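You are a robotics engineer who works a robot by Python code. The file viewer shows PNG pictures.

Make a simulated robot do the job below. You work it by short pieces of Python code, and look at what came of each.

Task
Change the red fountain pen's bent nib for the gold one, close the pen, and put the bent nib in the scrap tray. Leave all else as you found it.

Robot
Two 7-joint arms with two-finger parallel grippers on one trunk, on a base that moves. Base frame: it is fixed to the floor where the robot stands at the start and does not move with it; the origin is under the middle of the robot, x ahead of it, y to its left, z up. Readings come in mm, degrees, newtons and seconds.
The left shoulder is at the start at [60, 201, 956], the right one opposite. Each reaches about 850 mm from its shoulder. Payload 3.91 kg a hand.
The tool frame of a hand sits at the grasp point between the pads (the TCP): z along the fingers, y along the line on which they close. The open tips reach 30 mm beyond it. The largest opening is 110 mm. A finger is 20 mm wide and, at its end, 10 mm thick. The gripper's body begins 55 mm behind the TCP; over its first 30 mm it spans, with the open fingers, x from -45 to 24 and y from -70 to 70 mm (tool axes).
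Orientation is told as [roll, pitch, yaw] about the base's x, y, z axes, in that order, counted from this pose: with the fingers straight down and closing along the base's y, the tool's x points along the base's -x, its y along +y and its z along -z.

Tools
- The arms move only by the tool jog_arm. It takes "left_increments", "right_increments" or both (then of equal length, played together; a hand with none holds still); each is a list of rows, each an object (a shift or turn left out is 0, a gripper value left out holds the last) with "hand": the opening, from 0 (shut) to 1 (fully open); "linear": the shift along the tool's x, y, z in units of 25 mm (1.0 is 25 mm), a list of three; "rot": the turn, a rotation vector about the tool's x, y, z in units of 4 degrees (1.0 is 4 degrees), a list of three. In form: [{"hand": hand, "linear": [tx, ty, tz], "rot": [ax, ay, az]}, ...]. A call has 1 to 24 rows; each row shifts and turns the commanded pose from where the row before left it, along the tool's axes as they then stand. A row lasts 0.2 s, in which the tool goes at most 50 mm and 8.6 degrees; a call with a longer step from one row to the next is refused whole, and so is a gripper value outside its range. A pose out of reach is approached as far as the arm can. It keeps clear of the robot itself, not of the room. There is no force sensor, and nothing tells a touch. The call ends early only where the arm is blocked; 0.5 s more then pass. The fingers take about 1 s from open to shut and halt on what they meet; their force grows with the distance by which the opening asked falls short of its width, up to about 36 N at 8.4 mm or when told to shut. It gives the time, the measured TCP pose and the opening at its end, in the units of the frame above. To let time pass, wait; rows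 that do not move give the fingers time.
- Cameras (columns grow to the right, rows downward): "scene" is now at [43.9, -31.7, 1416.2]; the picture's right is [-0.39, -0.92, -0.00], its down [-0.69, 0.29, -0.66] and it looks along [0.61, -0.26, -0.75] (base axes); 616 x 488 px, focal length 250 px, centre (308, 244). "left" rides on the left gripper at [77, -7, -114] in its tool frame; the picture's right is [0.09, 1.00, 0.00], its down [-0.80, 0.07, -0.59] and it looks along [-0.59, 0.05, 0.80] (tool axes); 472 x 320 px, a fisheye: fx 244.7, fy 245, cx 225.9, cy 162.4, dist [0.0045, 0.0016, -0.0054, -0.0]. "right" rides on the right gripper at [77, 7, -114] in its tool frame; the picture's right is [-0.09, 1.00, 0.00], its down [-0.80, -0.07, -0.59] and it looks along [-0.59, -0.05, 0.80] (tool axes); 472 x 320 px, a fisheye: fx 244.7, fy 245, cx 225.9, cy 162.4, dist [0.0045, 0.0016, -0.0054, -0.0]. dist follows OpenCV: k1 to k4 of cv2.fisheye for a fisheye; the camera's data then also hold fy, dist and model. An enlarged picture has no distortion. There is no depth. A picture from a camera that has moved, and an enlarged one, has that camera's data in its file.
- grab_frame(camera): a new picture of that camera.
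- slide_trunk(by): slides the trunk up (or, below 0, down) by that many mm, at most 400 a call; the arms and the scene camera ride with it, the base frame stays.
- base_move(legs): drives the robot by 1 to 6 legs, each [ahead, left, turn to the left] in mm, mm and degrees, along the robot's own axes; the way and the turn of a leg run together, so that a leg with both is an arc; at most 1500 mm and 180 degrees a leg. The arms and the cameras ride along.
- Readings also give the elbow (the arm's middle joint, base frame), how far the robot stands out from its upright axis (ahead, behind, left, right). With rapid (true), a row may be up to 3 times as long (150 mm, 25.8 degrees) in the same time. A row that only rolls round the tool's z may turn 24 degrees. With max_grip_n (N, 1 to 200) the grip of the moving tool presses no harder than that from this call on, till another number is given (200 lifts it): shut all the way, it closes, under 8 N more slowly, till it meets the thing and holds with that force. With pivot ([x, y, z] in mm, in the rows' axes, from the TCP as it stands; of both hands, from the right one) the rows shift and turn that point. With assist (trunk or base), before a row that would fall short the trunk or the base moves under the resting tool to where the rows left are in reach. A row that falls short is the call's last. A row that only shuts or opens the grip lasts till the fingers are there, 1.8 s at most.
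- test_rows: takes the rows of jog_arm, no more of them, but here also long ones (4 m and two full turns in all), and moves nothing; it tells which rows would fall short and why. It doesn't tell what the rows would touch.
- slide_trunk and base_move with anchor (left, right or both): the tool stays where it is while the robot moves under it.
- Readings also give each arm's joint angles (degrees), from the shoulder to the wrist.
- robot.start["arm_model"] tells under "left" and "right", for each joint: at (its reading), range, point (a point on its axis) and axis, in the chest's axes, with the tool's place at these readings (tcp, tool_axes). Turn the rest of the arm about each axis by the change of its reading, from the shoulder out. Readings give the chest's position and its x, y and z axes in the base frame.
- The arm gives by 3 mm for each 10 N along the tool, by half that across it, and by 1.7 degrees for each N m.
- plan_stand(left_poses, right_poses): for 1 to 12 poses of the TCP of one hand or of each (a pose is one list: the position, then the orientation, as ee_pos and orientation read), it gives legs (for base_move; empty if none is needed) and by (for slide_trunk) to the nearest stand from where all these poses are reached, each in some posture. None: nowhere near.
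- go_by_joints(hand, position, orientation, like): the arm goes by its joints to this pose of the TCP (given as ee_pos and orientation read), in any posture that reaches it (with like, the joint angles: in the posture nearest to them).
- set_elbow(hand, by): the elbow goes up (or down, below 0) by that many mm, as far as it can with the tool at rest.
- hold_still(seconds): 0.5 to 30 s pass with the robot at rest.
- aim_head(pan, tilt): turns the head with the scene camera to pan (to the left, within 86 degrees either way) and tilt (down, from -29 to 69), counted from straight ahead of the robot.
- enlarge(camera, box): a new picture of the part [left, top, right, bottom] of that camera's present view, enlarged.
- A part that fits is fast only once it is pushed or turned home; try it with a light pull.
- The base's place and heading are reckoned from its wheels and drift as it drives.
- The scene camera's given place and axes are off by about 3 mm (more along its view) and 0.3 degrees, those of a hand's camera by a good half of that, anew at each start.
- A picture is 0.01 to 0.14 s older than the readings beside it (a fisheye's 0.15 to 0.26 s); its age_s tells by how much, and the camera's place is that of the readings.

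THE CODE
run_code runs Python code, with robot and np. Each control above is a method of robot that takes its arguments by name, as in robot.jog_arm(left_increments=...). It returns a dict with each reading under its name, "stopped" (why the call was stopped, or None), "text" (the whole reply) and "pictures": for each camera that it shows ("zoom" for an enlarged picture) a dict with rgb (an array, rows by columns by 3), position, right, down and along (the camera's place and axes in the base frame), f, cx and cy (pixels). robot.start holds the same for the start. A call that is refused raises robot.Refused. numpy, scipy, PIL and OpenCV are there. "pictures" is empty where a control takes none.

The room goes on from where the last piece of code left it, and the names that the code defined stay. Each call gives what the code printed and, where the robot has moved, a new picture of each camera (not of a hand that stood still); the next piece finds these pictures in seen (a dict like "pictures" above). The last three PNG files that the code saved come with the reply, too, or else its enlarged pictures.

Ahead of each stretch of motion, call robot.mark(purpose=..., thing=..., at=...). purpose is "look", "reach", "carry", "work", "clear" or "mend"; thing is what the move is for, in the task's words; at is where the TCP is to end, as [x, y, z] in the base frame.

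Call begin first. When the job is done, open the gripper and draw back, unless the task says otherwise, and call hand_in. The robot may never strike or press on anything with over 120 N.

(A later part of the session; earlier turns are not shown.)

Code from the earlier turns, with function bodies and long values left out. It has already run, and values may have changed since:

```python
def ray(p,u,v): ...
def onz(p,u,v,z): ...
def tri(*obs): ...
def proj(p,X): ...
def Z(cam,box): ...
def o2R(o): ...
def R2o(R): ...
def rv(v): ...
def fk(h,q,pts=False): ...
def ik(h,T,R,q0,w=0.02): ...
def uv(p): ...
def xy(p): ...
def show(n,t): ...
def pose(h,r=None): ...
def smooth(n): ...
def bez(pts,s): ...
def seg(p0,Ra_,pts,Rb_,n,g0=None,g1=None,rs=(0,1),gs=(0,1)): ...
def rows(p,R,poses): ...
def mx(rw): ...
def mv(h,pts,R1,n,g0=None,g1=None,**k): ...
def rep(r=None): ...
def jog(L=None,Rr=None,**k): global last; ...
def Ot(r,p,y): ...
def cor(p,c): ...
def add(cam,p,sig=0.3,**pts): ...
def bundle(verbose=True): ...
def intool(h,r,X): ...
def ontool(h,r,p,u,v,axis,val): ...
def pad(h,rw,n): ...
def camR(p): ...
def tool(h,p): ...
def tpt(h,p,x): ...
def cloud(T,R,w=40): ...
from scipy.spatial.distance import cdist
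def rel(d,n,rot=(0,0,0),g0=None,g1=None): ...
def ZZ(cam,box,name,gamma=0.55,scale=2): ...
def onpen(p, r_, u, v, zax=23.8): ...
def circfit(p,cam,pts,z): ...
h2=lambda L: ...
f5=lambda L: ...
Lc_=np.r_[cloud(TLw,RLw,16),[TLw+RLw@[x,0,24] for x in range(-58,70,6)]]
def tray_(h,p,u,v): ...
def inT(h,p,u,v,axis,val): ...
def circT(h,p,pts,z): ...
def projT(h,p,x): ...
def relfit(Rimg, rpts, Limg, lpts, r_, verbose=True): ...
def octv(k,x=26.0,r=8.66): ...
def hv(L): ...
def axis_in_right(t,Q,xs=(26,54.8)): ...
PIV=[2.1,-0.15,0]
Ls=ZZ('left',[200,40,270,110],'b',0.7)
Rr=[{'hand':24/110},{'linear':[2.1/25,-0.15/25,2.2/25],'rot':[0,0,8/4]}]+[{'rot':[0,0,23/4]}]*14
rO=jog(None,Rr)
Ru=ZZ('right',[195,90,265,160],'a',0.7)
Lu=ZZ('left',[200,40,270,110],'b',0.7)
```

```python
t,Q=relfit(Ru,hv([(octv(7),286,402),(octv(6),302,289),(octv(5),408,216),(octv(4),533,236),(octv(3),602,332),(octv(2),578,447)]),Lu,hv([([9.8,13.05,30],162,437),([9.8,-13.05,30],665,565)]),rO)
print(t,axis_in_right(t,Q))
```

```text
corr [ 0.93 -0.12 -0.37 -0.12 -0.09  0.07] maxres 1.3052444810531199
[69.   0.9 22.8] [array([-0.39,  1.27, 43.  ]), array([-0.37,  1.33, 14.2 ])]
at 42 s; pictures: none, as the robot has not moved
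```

```python
robot.mark(purpose='work',thing='grip section of the pen',at=[float(x) for x in pose('right')[0]+[0,0,2.5]])
Rr=[{'linear':[-0.3/25,1.0/25,0]},{'hand':0}]+[{'linear':[0,0,-0.25/25],'rot':[0,0,-a/4]} for a in [13]+[23]*9]
rP=jog(None,Rr)
Rv_=ZZ('right',[195,90,265,160],'a',0.7);Lv=ZZ('left',[200,40,270,110],'b',0.7)
```

```text
t 45.0 stopped None
left uv [629.1 -37.6 894.8] ori(t) [-175.7   89.8  -70.7] w 15.1 q [36.9, 39.7, 21.0, 124.7, 74.6, 60.9, 15.7]
right uv [635.64 -61.72 963.6 ] ori(t) [ -0.1   0.  115.1] w 12.1 q [-25.4, 39.4, 27.2, 84.2, -30.5, 78.1, -54.5]
at 45 s; pictures: scene, right, left, a.png, b.png
```

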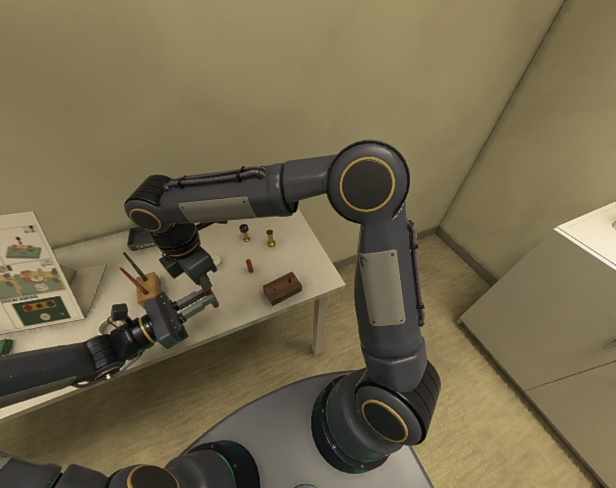

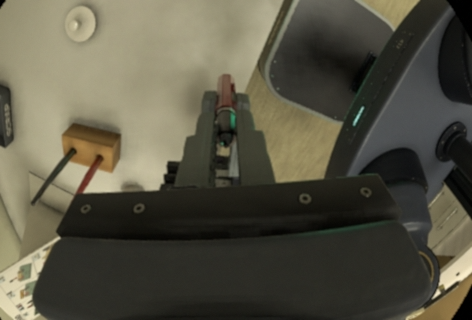

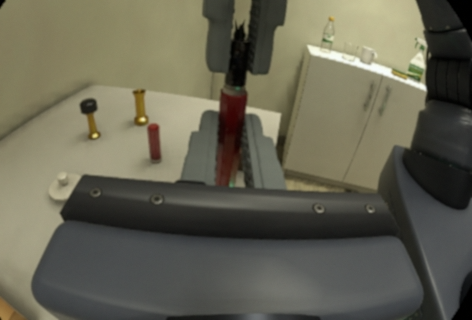

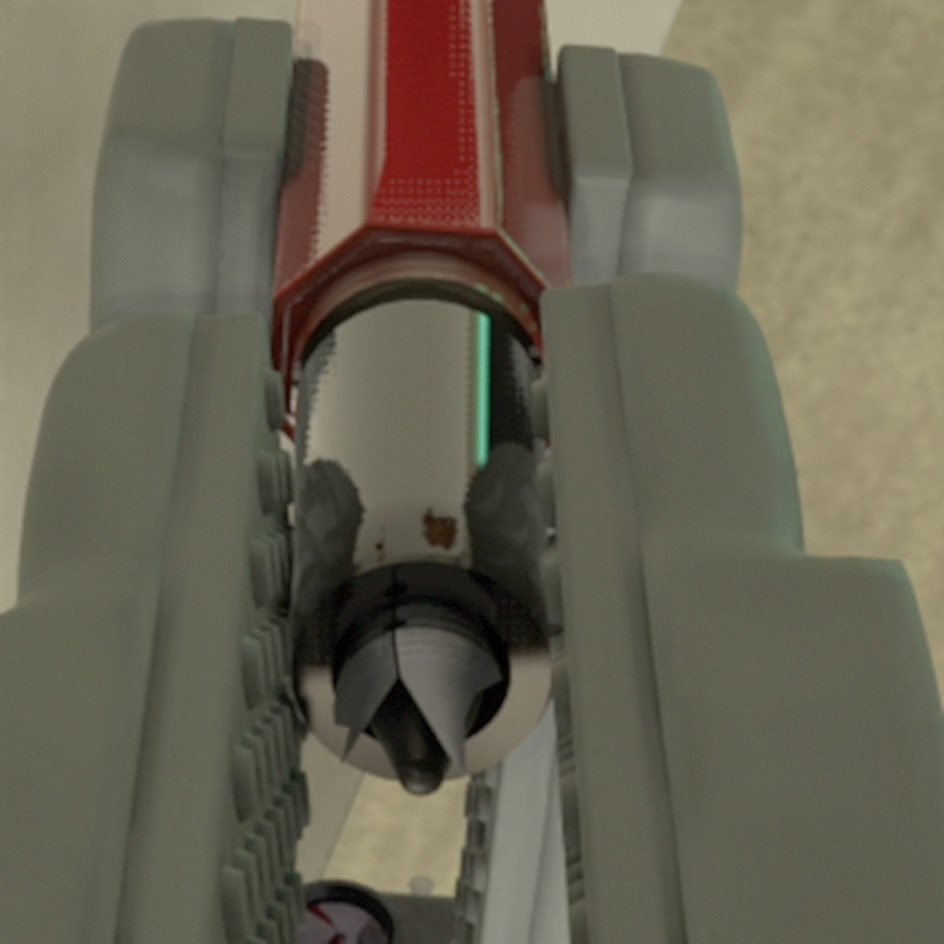

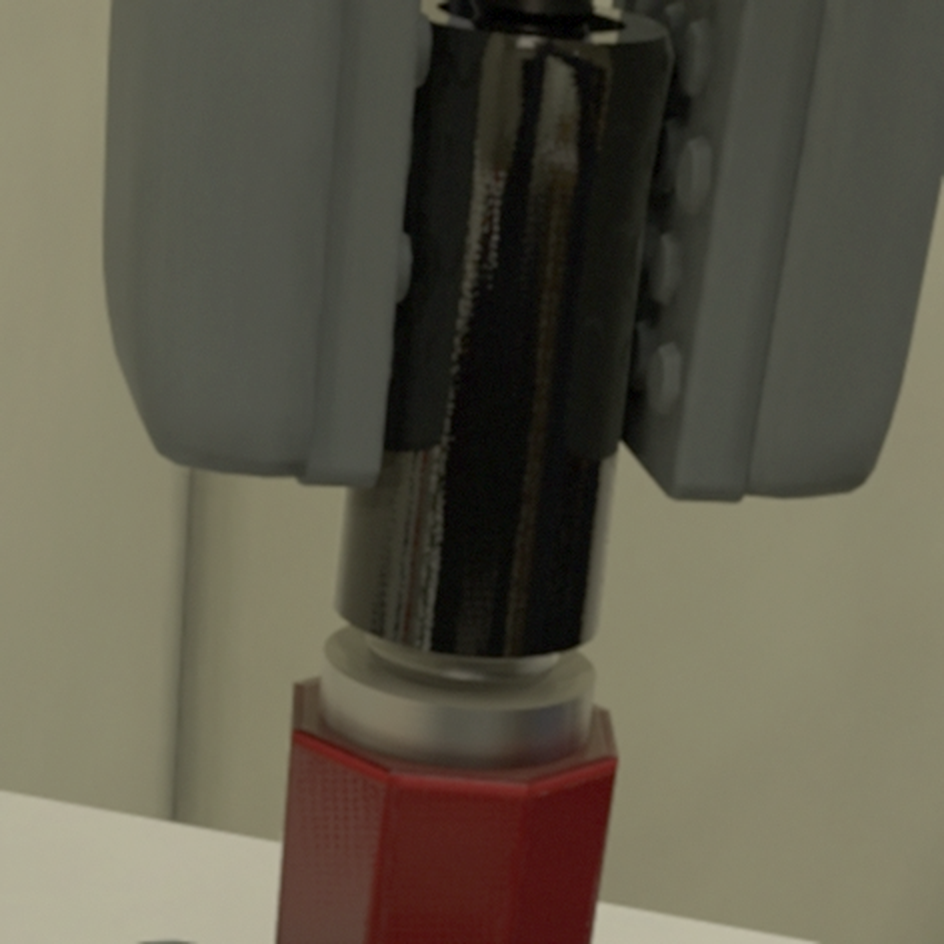

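```python
Rr=[{'linear':[0,0,-0.2/25],'rot':[0,0,-a/4]} for a in [23]*5]
rQ=jog(None,Rr)
Lw=ZZ('left',[200,40,270,110],'b',0.7)
```

```text
t 46.4 stopped None
left uv [628.31 -37.78 894.  ] ori(t) [-139.5   89.7  -34.6] w 15.1 q [36.9, 39.7, 21.0, 124.7, 74.5, 60.8, 15.6]
right uv [634.58 -59.98 964.1 ] ori(t) [   0.1    0.  -129.9] w 12.1 q [-12.4, 46.8, 50.8, 84.2, -45.1, 85.8, -159.2]
at 46 s; pictures: scene, right, left, b.png
```

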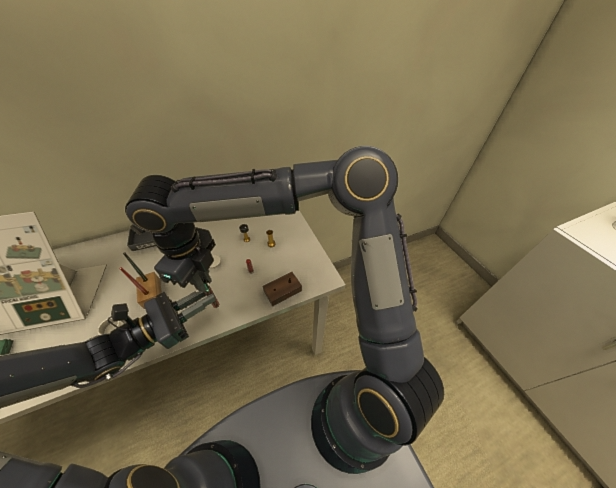

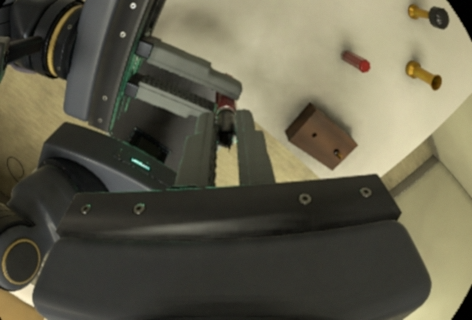

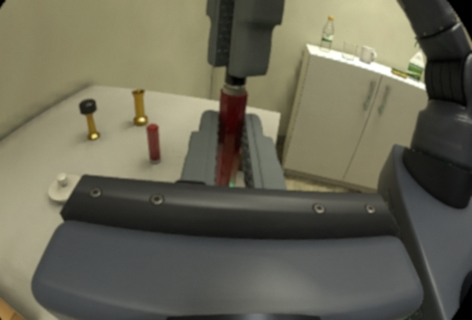

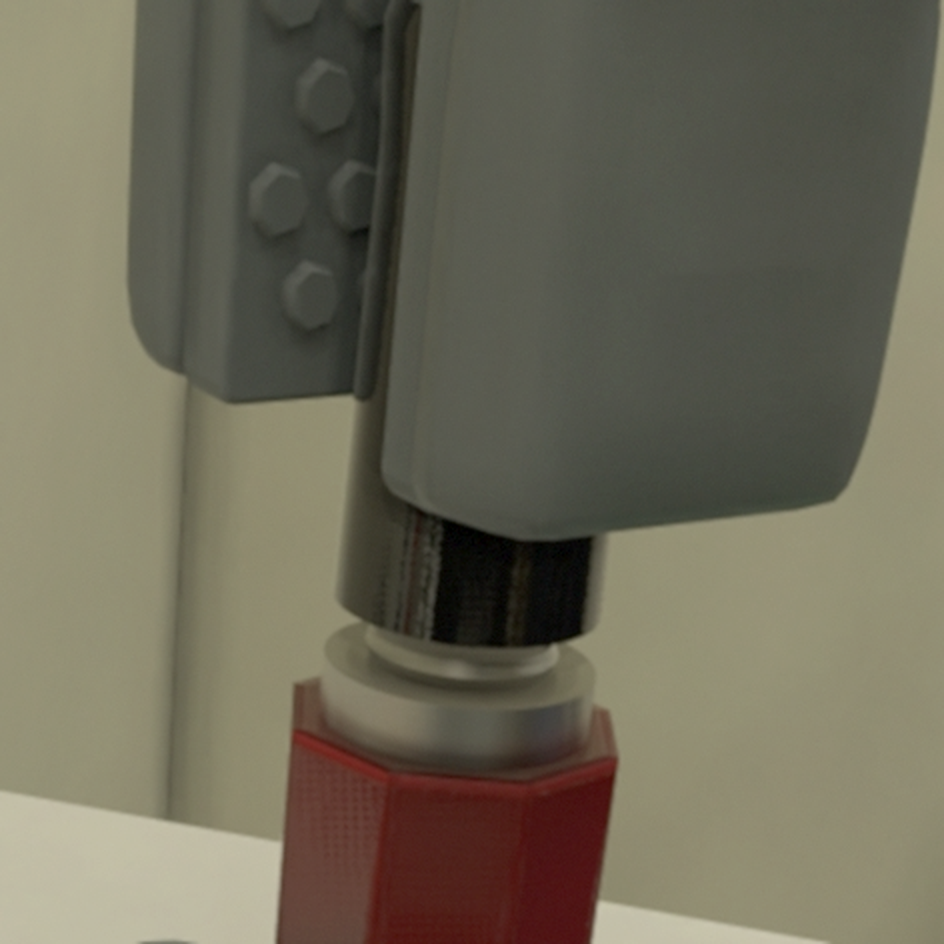

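```python
Rr=[{'hand':24/110},{'linear':[0,0,2.0/25],'rot':[0,0,13/4]}]+[{'rot':[0,0,23/4]}]*14+[{},{'hand':0}]+[{'linear':[0,0,-0.5/25],'rot':[0,0,-a/4]} for a in [14,22,22,22,22,18]]
print(len(Rr))
robot.mark(purpose='work',thing='grip section of the pen',at=[float(x) for x in pose('right')[0]+[0,0,1]])
rR=jog(None,Rr)
Rx=ZZ('right',[195,90,265,160],'a',0.7);Lx=ZZ('left',[200,40,270,110],'b',0.7)
```

```text
24
Traceback (most recent call last):
  File "code46", line 4, in <module>
    rR=jog(None,Rr)
  File "code13", line 38, in jog
    last=robot.jog_arm(**a,**k);LOG.append(last);rep()
Refused: row 2 steps farther than a row can; nothing moved
at 46 s; pictures: scene
```

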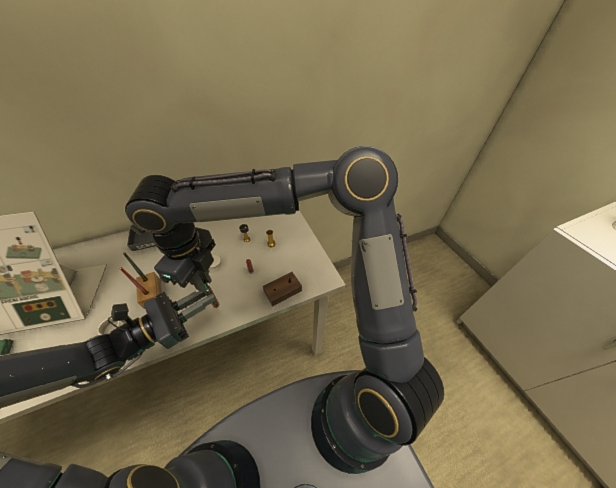

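```python
Rr=[{'hand':24/110}]+[{'linear':[0,0,2.0/15/25],'rot':[0,0,a/4]} for a in [13]+[23]*14]+[{},{'hand':0}]+[{'linear':[0,0,-0.5/25],'rot':[0,0,-a/4]} for a in [14,22,22,22,22,18]]
rR=jog(None,Rr)
Rx=ZZ('right',[195,90,265,160],'a',0.7);Lx=ZZ('left',[200,40,270,110],'b',0.7)
```

```text
t 52.9 stopped None
left uv [628.43 -37.53 894.5 ] ori(t) [171.4  89.6 -83.6] w 15.1 q [36.9, 39.8, 21.0, 124.7, 74.6, 61.0, 15.8]
right uv [633.89 -60.12 964.8 ] ori(t) [ 0.  -0.2 15.1] w 11.7 q [-39.3, 36.8, 5.9, 84.1, -18.7, 74.3, 36.9]
at 53 s; pictures: scene, right, left, a.png, b.png
```

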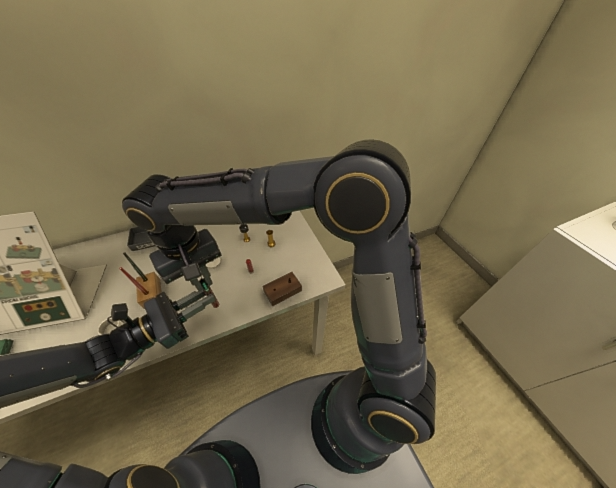

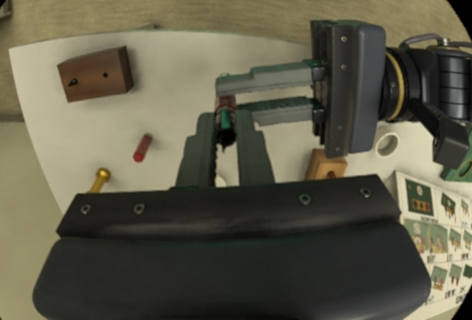

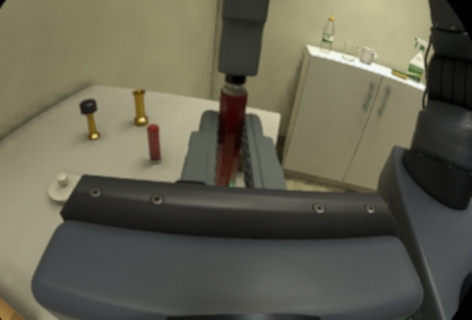

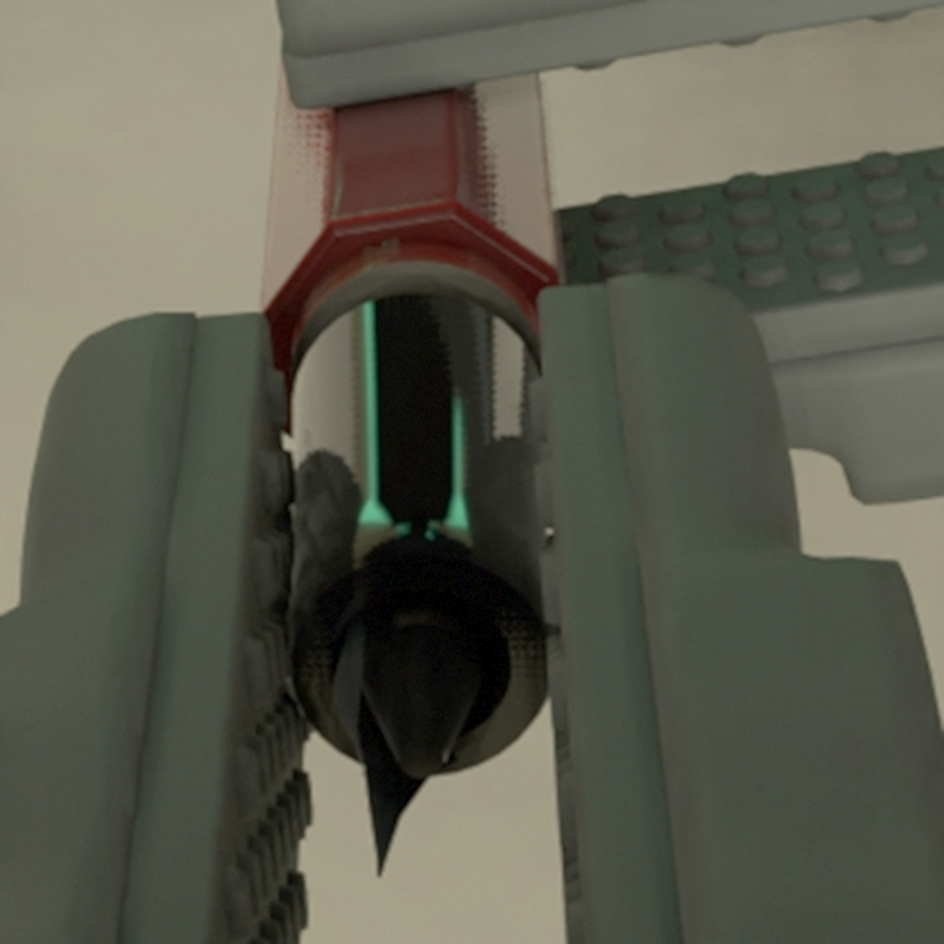

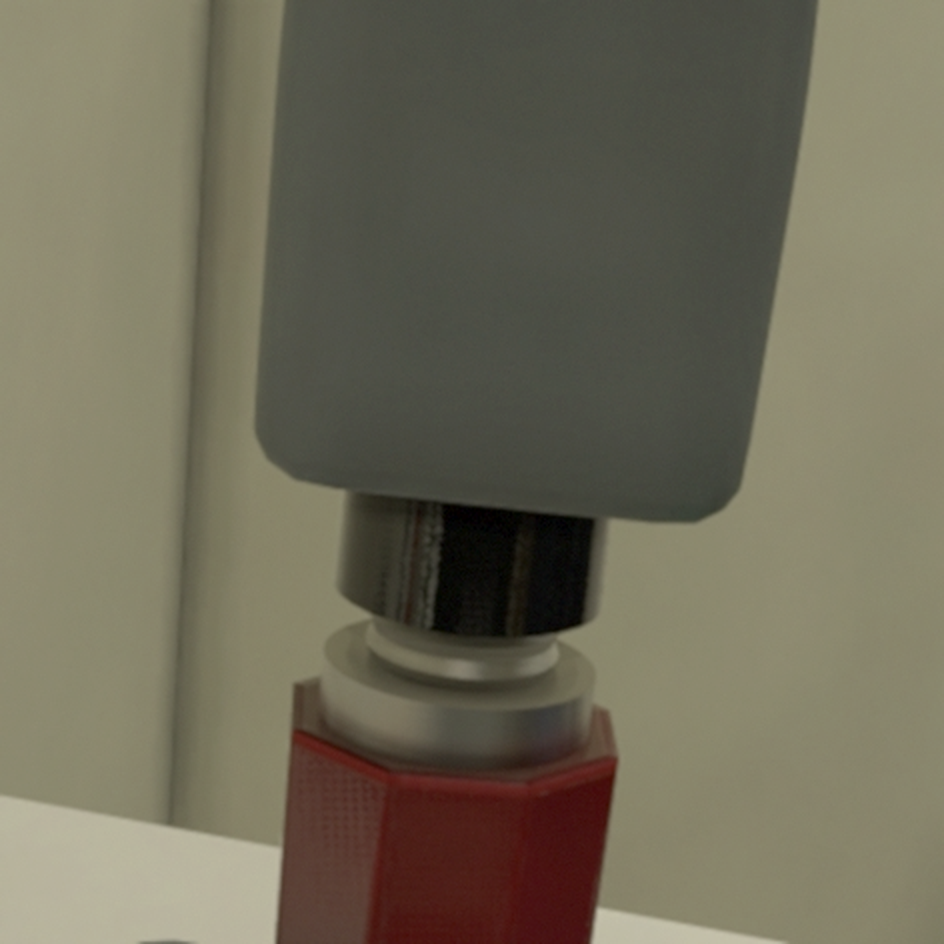

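```python
rS=jog(None,[{'linear':[0,0,-0.1/25],'rot':[0,0,-a/4]} for a in [15]+[23]*5])
Ly=ZZ('left',[200,40,270,110],'b',0.7)
```

```text
t 54.4 stopped None
left uv [628.27 -37.37 894.5 ] ori(t) [-157.3   89.6  -52.3] w 15.1 q [37.0, 39.6, 21.0, 124.7, 74.5, 61.1, 15.7]
right uv [634.46 -60.23 965.3 ] ori(t) [  0.1   0.  144.8] w 11.7 q [-21.4, 41.0, 34.3, 83.8, -34.5, 80.4, -81.2]
at 54 s; pictures: scene, right, left, b.png
```

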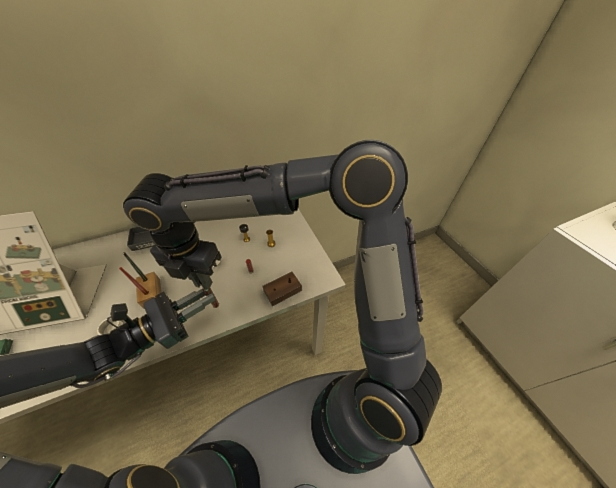

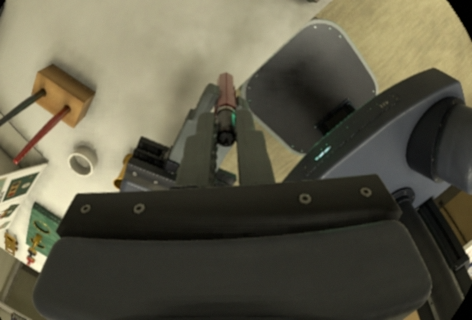

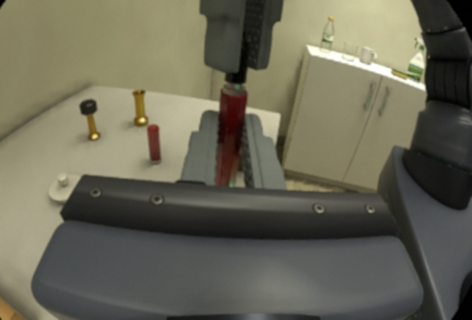

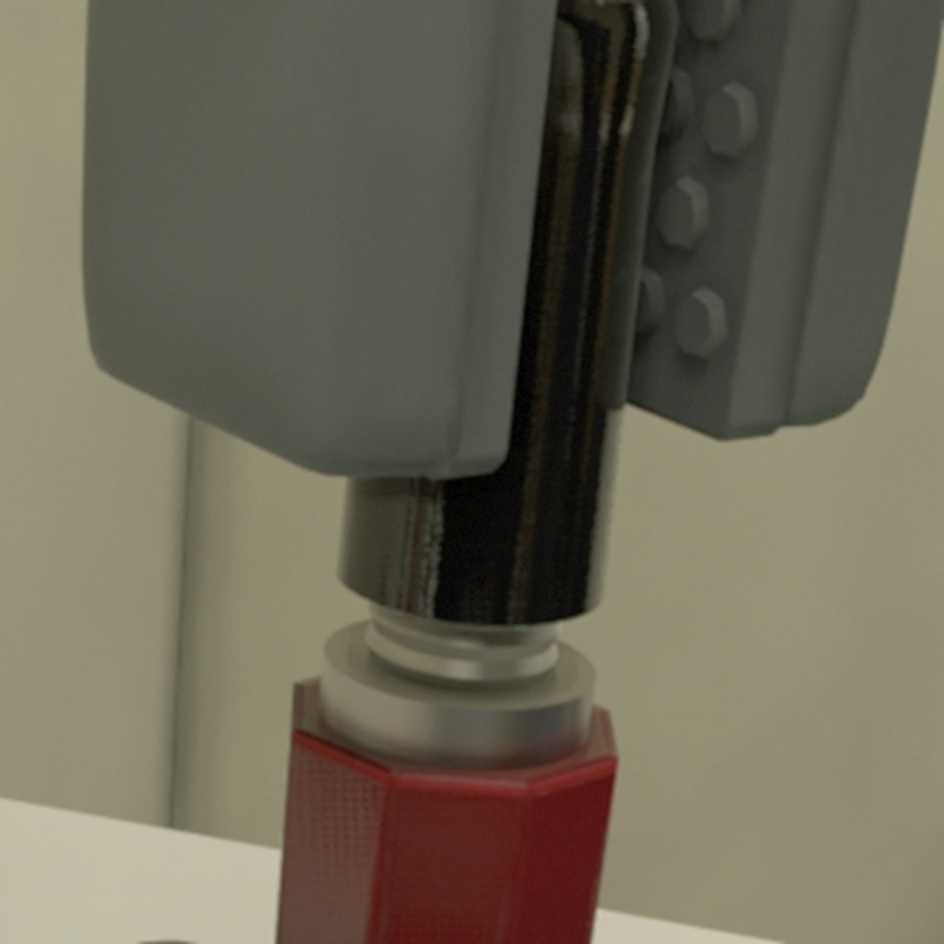

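```python
rT=jog(None,[{'linear':[0,0,-0.1/25],'rot':[0,0,-a/4]} for a in [18,23,23,21]])
Lz=ZZ('left',[200,40,270,110],'b',0.7)
```

```text
t 55.7 stopped None
left uv [629.81 -36.92 895.4 ] ori(t) [-153.8   89.5  -48.8] w 15.1 q [36.9, 39.8, 21.0, 124.7, 74.6, 60.9, 15.6]
right uv [633.02 -60.65 966.1 ] ori(t) [   0.3   -0.1 -130.2] w 11.7 q [-12.1, 47.3, 51.9, 83.8, -45.7, 86.9, -158.5]
at 56 s; pictures: scene, right, left, b.png
```

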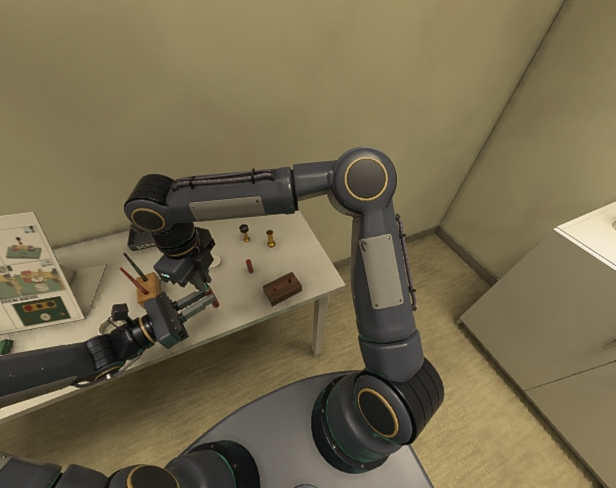

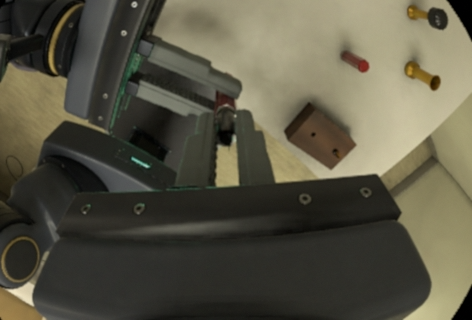

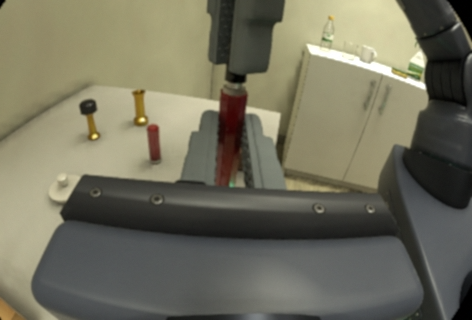

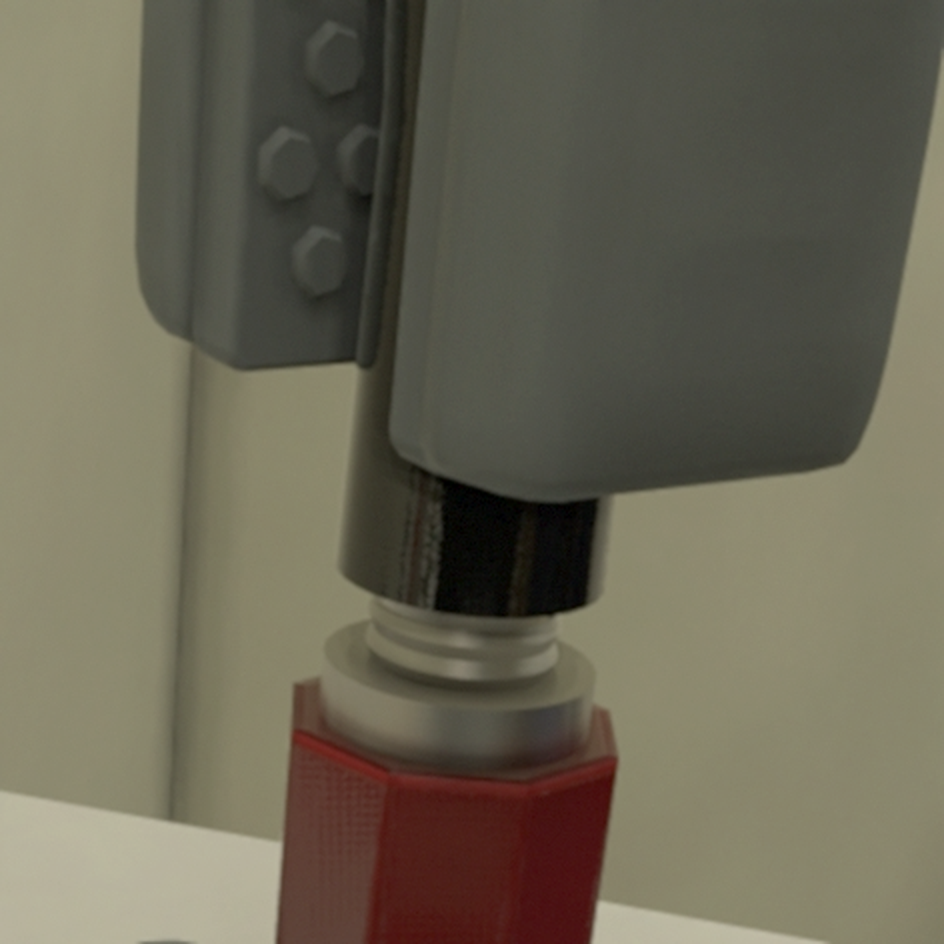

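```python
Rr=[{'hand':24/110}]+[{'linear':[0,0,2.5/15/25],'rot':[0,0,a/4]} for a in [13]+[23]*14]+[{},{'hand':0}]+[{'linear':[0,0,-0.5/25],'rot':[0,0,-a/4]} for a in [14,22,22,22,22,18]]
robot.mark(purpose='work',thing='grip section of the pen',at=[float(x) for x in pose('right')[0]+[0,0,1]])
rU=jog(None,Rr)
Rx=ZZ('right',[195,90,265,160],'a',0.7);Lx=ZZ('left',[200,40,270,110],'b',0.7)
```

```text
t 62.2 stopped None
left uv [627.96 -37.38 892.8 ] ori(t) [ 101.3   89.9 -153.6] w 15.1 q [36.8, 39.7, 20.9, 124.7, 74.7, 60.7, 15.9]
right uv [635.01 -61.74 967.9 ] ori(t) [-0.2  0.2 15. ] w 11.7 q [-39.1, 36.9, 6.1, 83.4, -18.5, 75.2, 36.8]
at 62 s; pictures: scene, right, left, a.png, b.png
```

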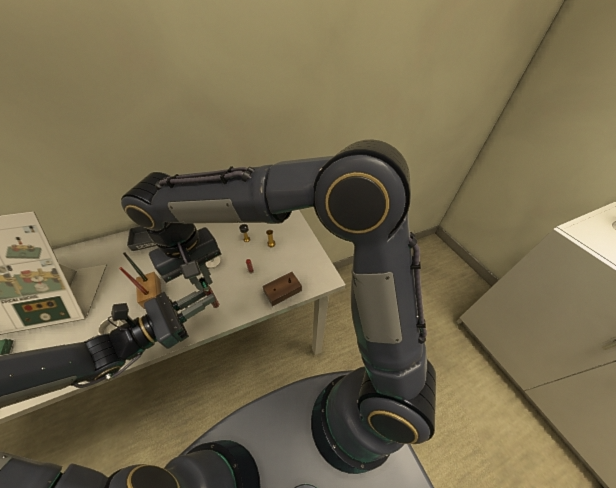

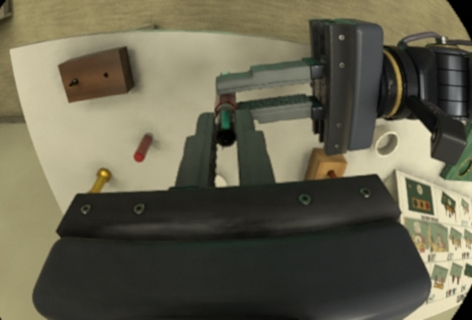

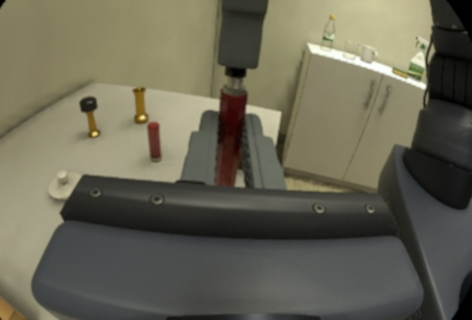

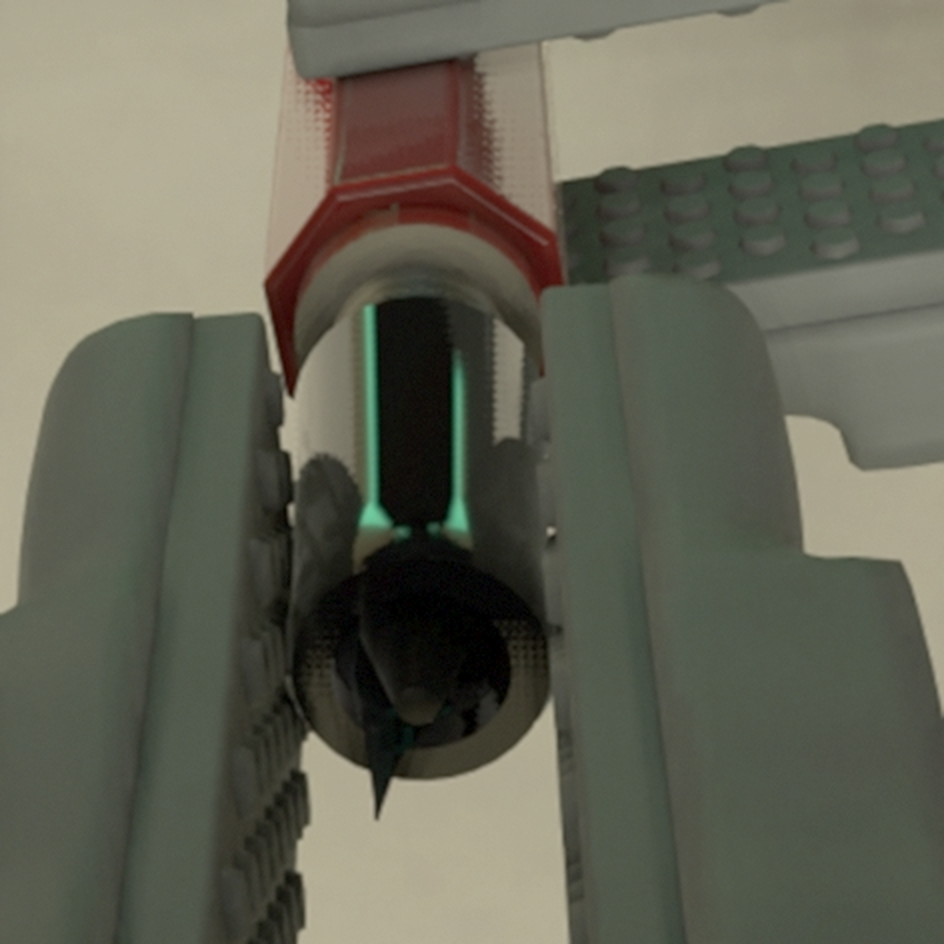

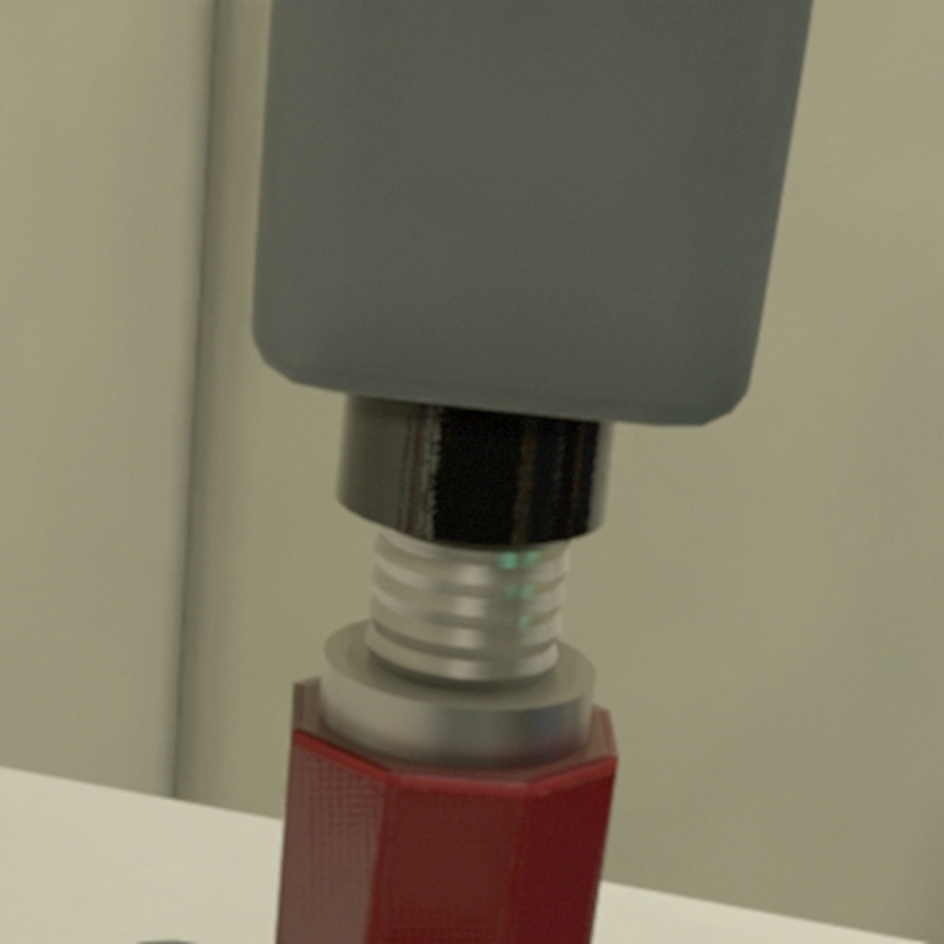

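```python
SECPOSE=pose('right')
robot.mark(purpose='work',thing='grip section of the pen',at=[float(x) for x in pose('right')[0]+[0,0,42]])
rV=jog(None,rel([0,0,-20],4))
Lx=ZZ('left',[200,30,270,100],'b',0.7)
```

```text
t 63.3 stopped None
left uv [627.18 -37.88 893.8 ] ori(t) [-104.9   90.     0. ] w 15.1 q [36.8, 39.7, 20.9, 124.7, 74.5, 60.8, 15.8]
right uv [634.97 -58.99 986.3 ] ori(t) [-0.1  0.  14.7] w 11.7 q [-39.8, 36.1, 6.2, 81.0, -18.1, 78.3, 36.7]
at 63 s; pictures: scene, right, left, b.png
```

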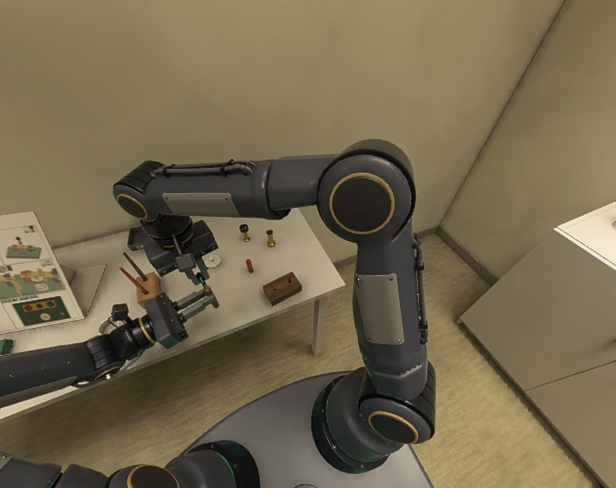

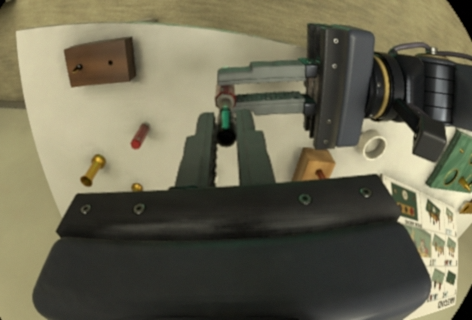

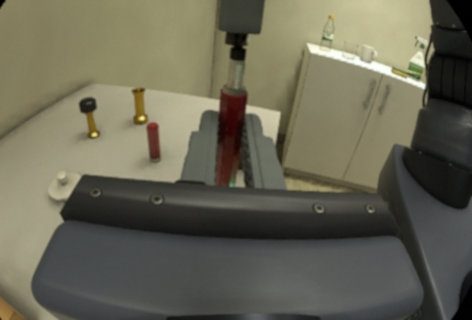

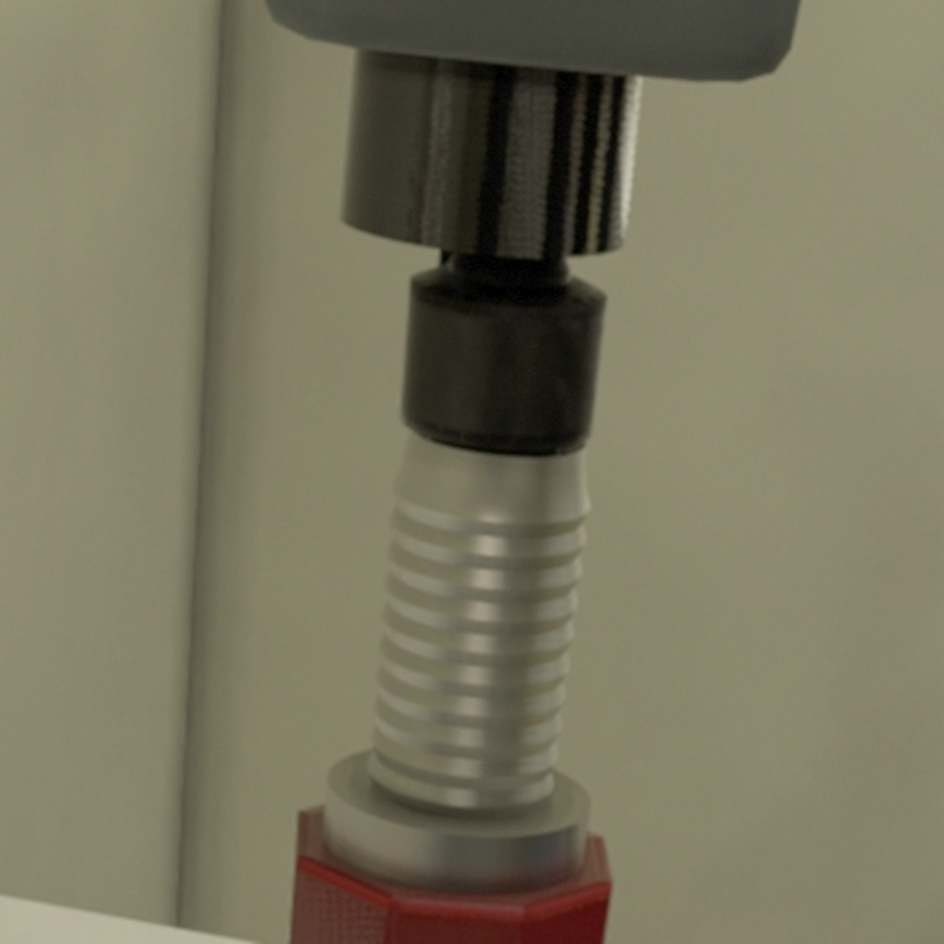

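```python
for n,(u,v) in dict(colTopL=(411,283),colTopR=(606,300),colBotL=(403,415),colBotR=(592,435),spigL=(410,435),spigR=(585,450),thrL=(392,503),thrR=(591,510),secL=(342,218),secR=(626,243)).items(): print(n,onpen(Lx,0,u/2,v/2))
SEC=np.array([718,-172.])
p,R=pose('right')
Rp=[(p+[0,0,8],R,None),(p+[0,0,18],R,None),(p+[0,0,26],R,None)]+seg(p+[0,0,26],R,[xy([690,-150,1035]),xy([*SEC,950]),xy([*SEC,809])],Ot(0,0,15),11)
Rp+=[(xy([*SEC,z]),Ot(0,0,15),None) for z in (803,800,798.6)]
Rr=rows(p,R,Rp);print(mx(Rr))
print([int(cdist(Lc_,np.r_[cloud(b_[0],b_[1],12),[b_[0]-[0,0,39]]]).min()) for b_ in Rp])
robot.mark(purpose='carry',thing='grip section of the pen',at=[float(x) for x in xy([*SEC,798.6])])
rW=jog(None,Rr)
Rsec=ZZ('right',[195,90,265,160],'a',0.7);Lnib=ZZ('left',[200,12,280,92],'b',0.7);Lsec=ZZ('left',[155,145,195,185],'c',0.7)
```

```text
colTopL [51.91 -4.87 23.8 ]
colTopR [52.    4.06 23.8 ]
colBotL [46.33 -4.67 23.8 ]
colBotR [46.25  4.23 23.8 ]
spigL [45.49 -4.26 23.8 ]
spigR [45.56  4.   23.8 ]
thrL [42.42 -4.81 23.8 ]
thrR [42.94  4.65 23.8 ]
secL [54.27 -8.22 23.8 ]
secR [54.4   4.63 23.8 ]
(np.float64(33.8), np.float64(0.0))
[3, 5, 12, 21, 33, 49, 67, 80, 64, 52, 54, 52, 48, 48, 48, 48, 49]
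t 67.2 stopped None
left uv [627.47 -38.09 893.9 ] ori(t) [-129.2   89.9  -24.3] w 15.1 q [36.8, 39.7, 20.9, 124.7, 74.5, 60.8, 15.7]
right uv [ 718.71 -175.04  798.6 ] ori(t) [-0.1 -0.2 15.1] w 11.7 q [-20.1, 47.4, 0.6, 91.3, -25.2, 51.1, 23.0]
at 67 s; pictures: scene, right, left, a.png, b.png, c.png
```

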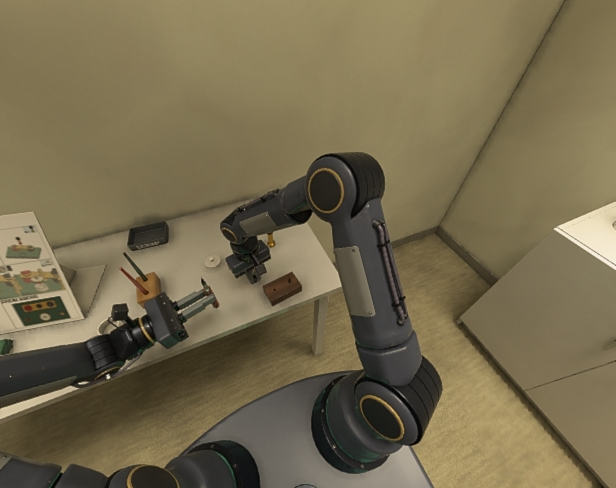

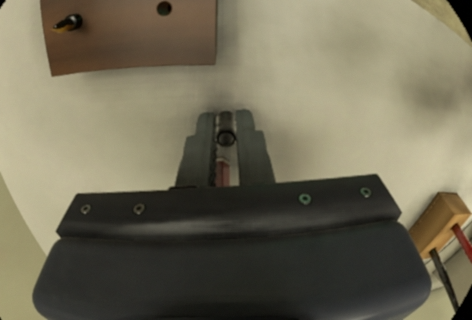

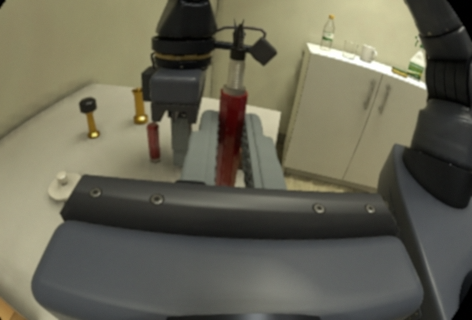

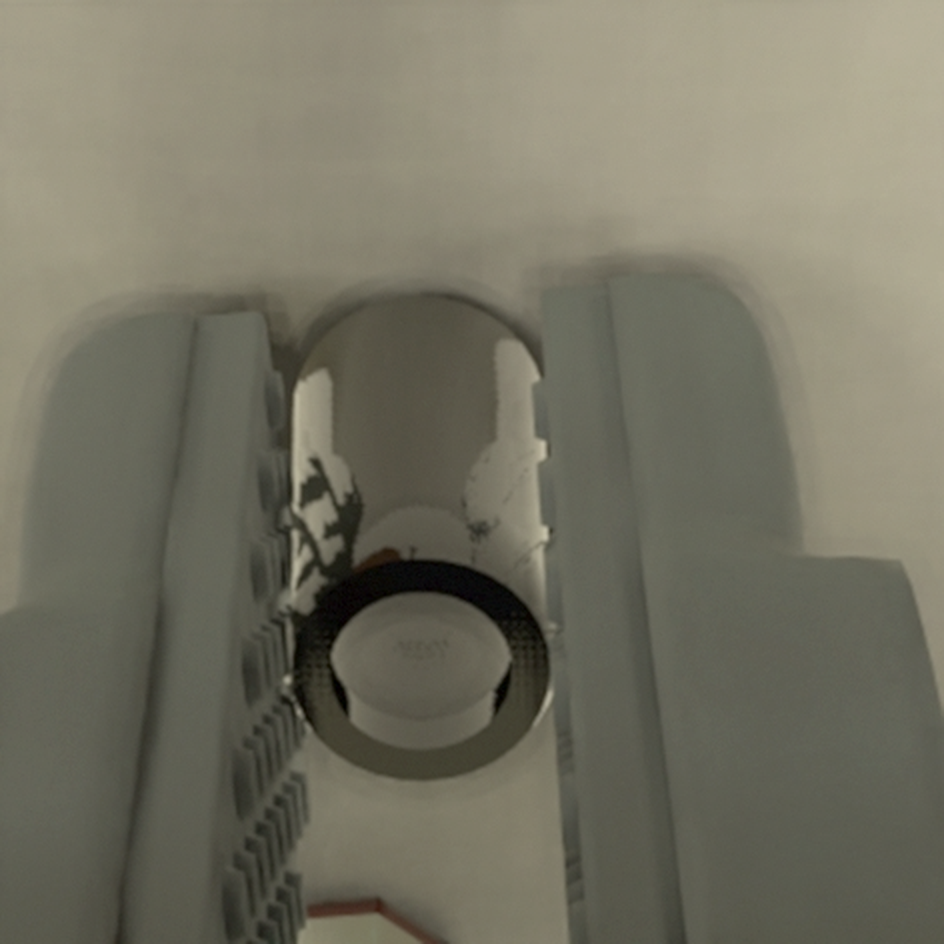

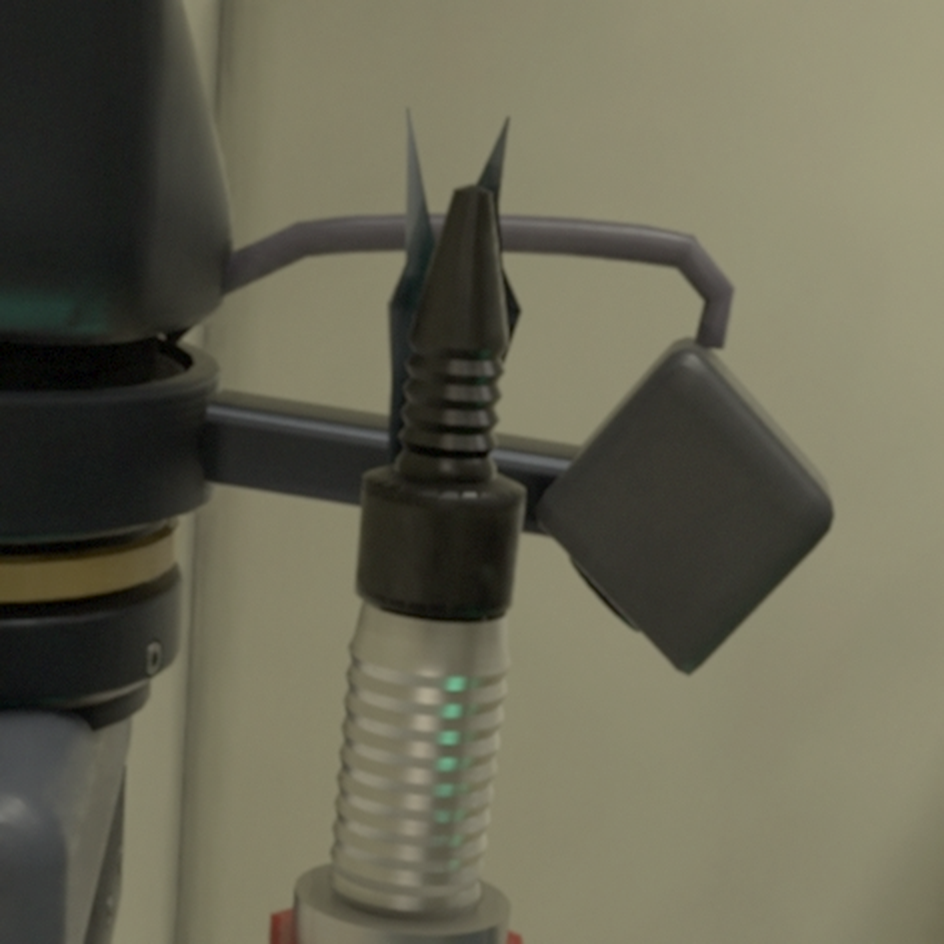

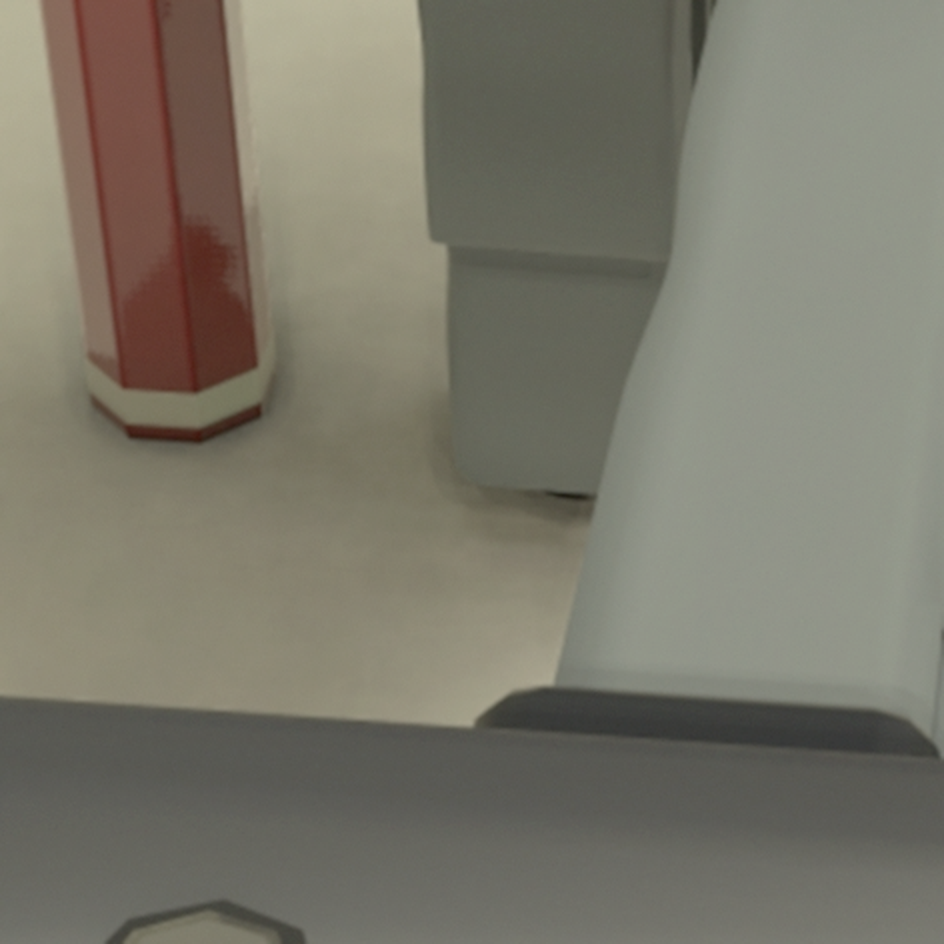

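```python
Rblk=ZZ('right',[30,0,230,90],'a',0.7,1);Rgold=ZZ('right',[45,0,90,45],'b',0.6);Rhole=ZZ('right',[140,0,190,40],'c',0.6)
```

```text
at 67 s; pictures: a.png, b.png, c.png
```

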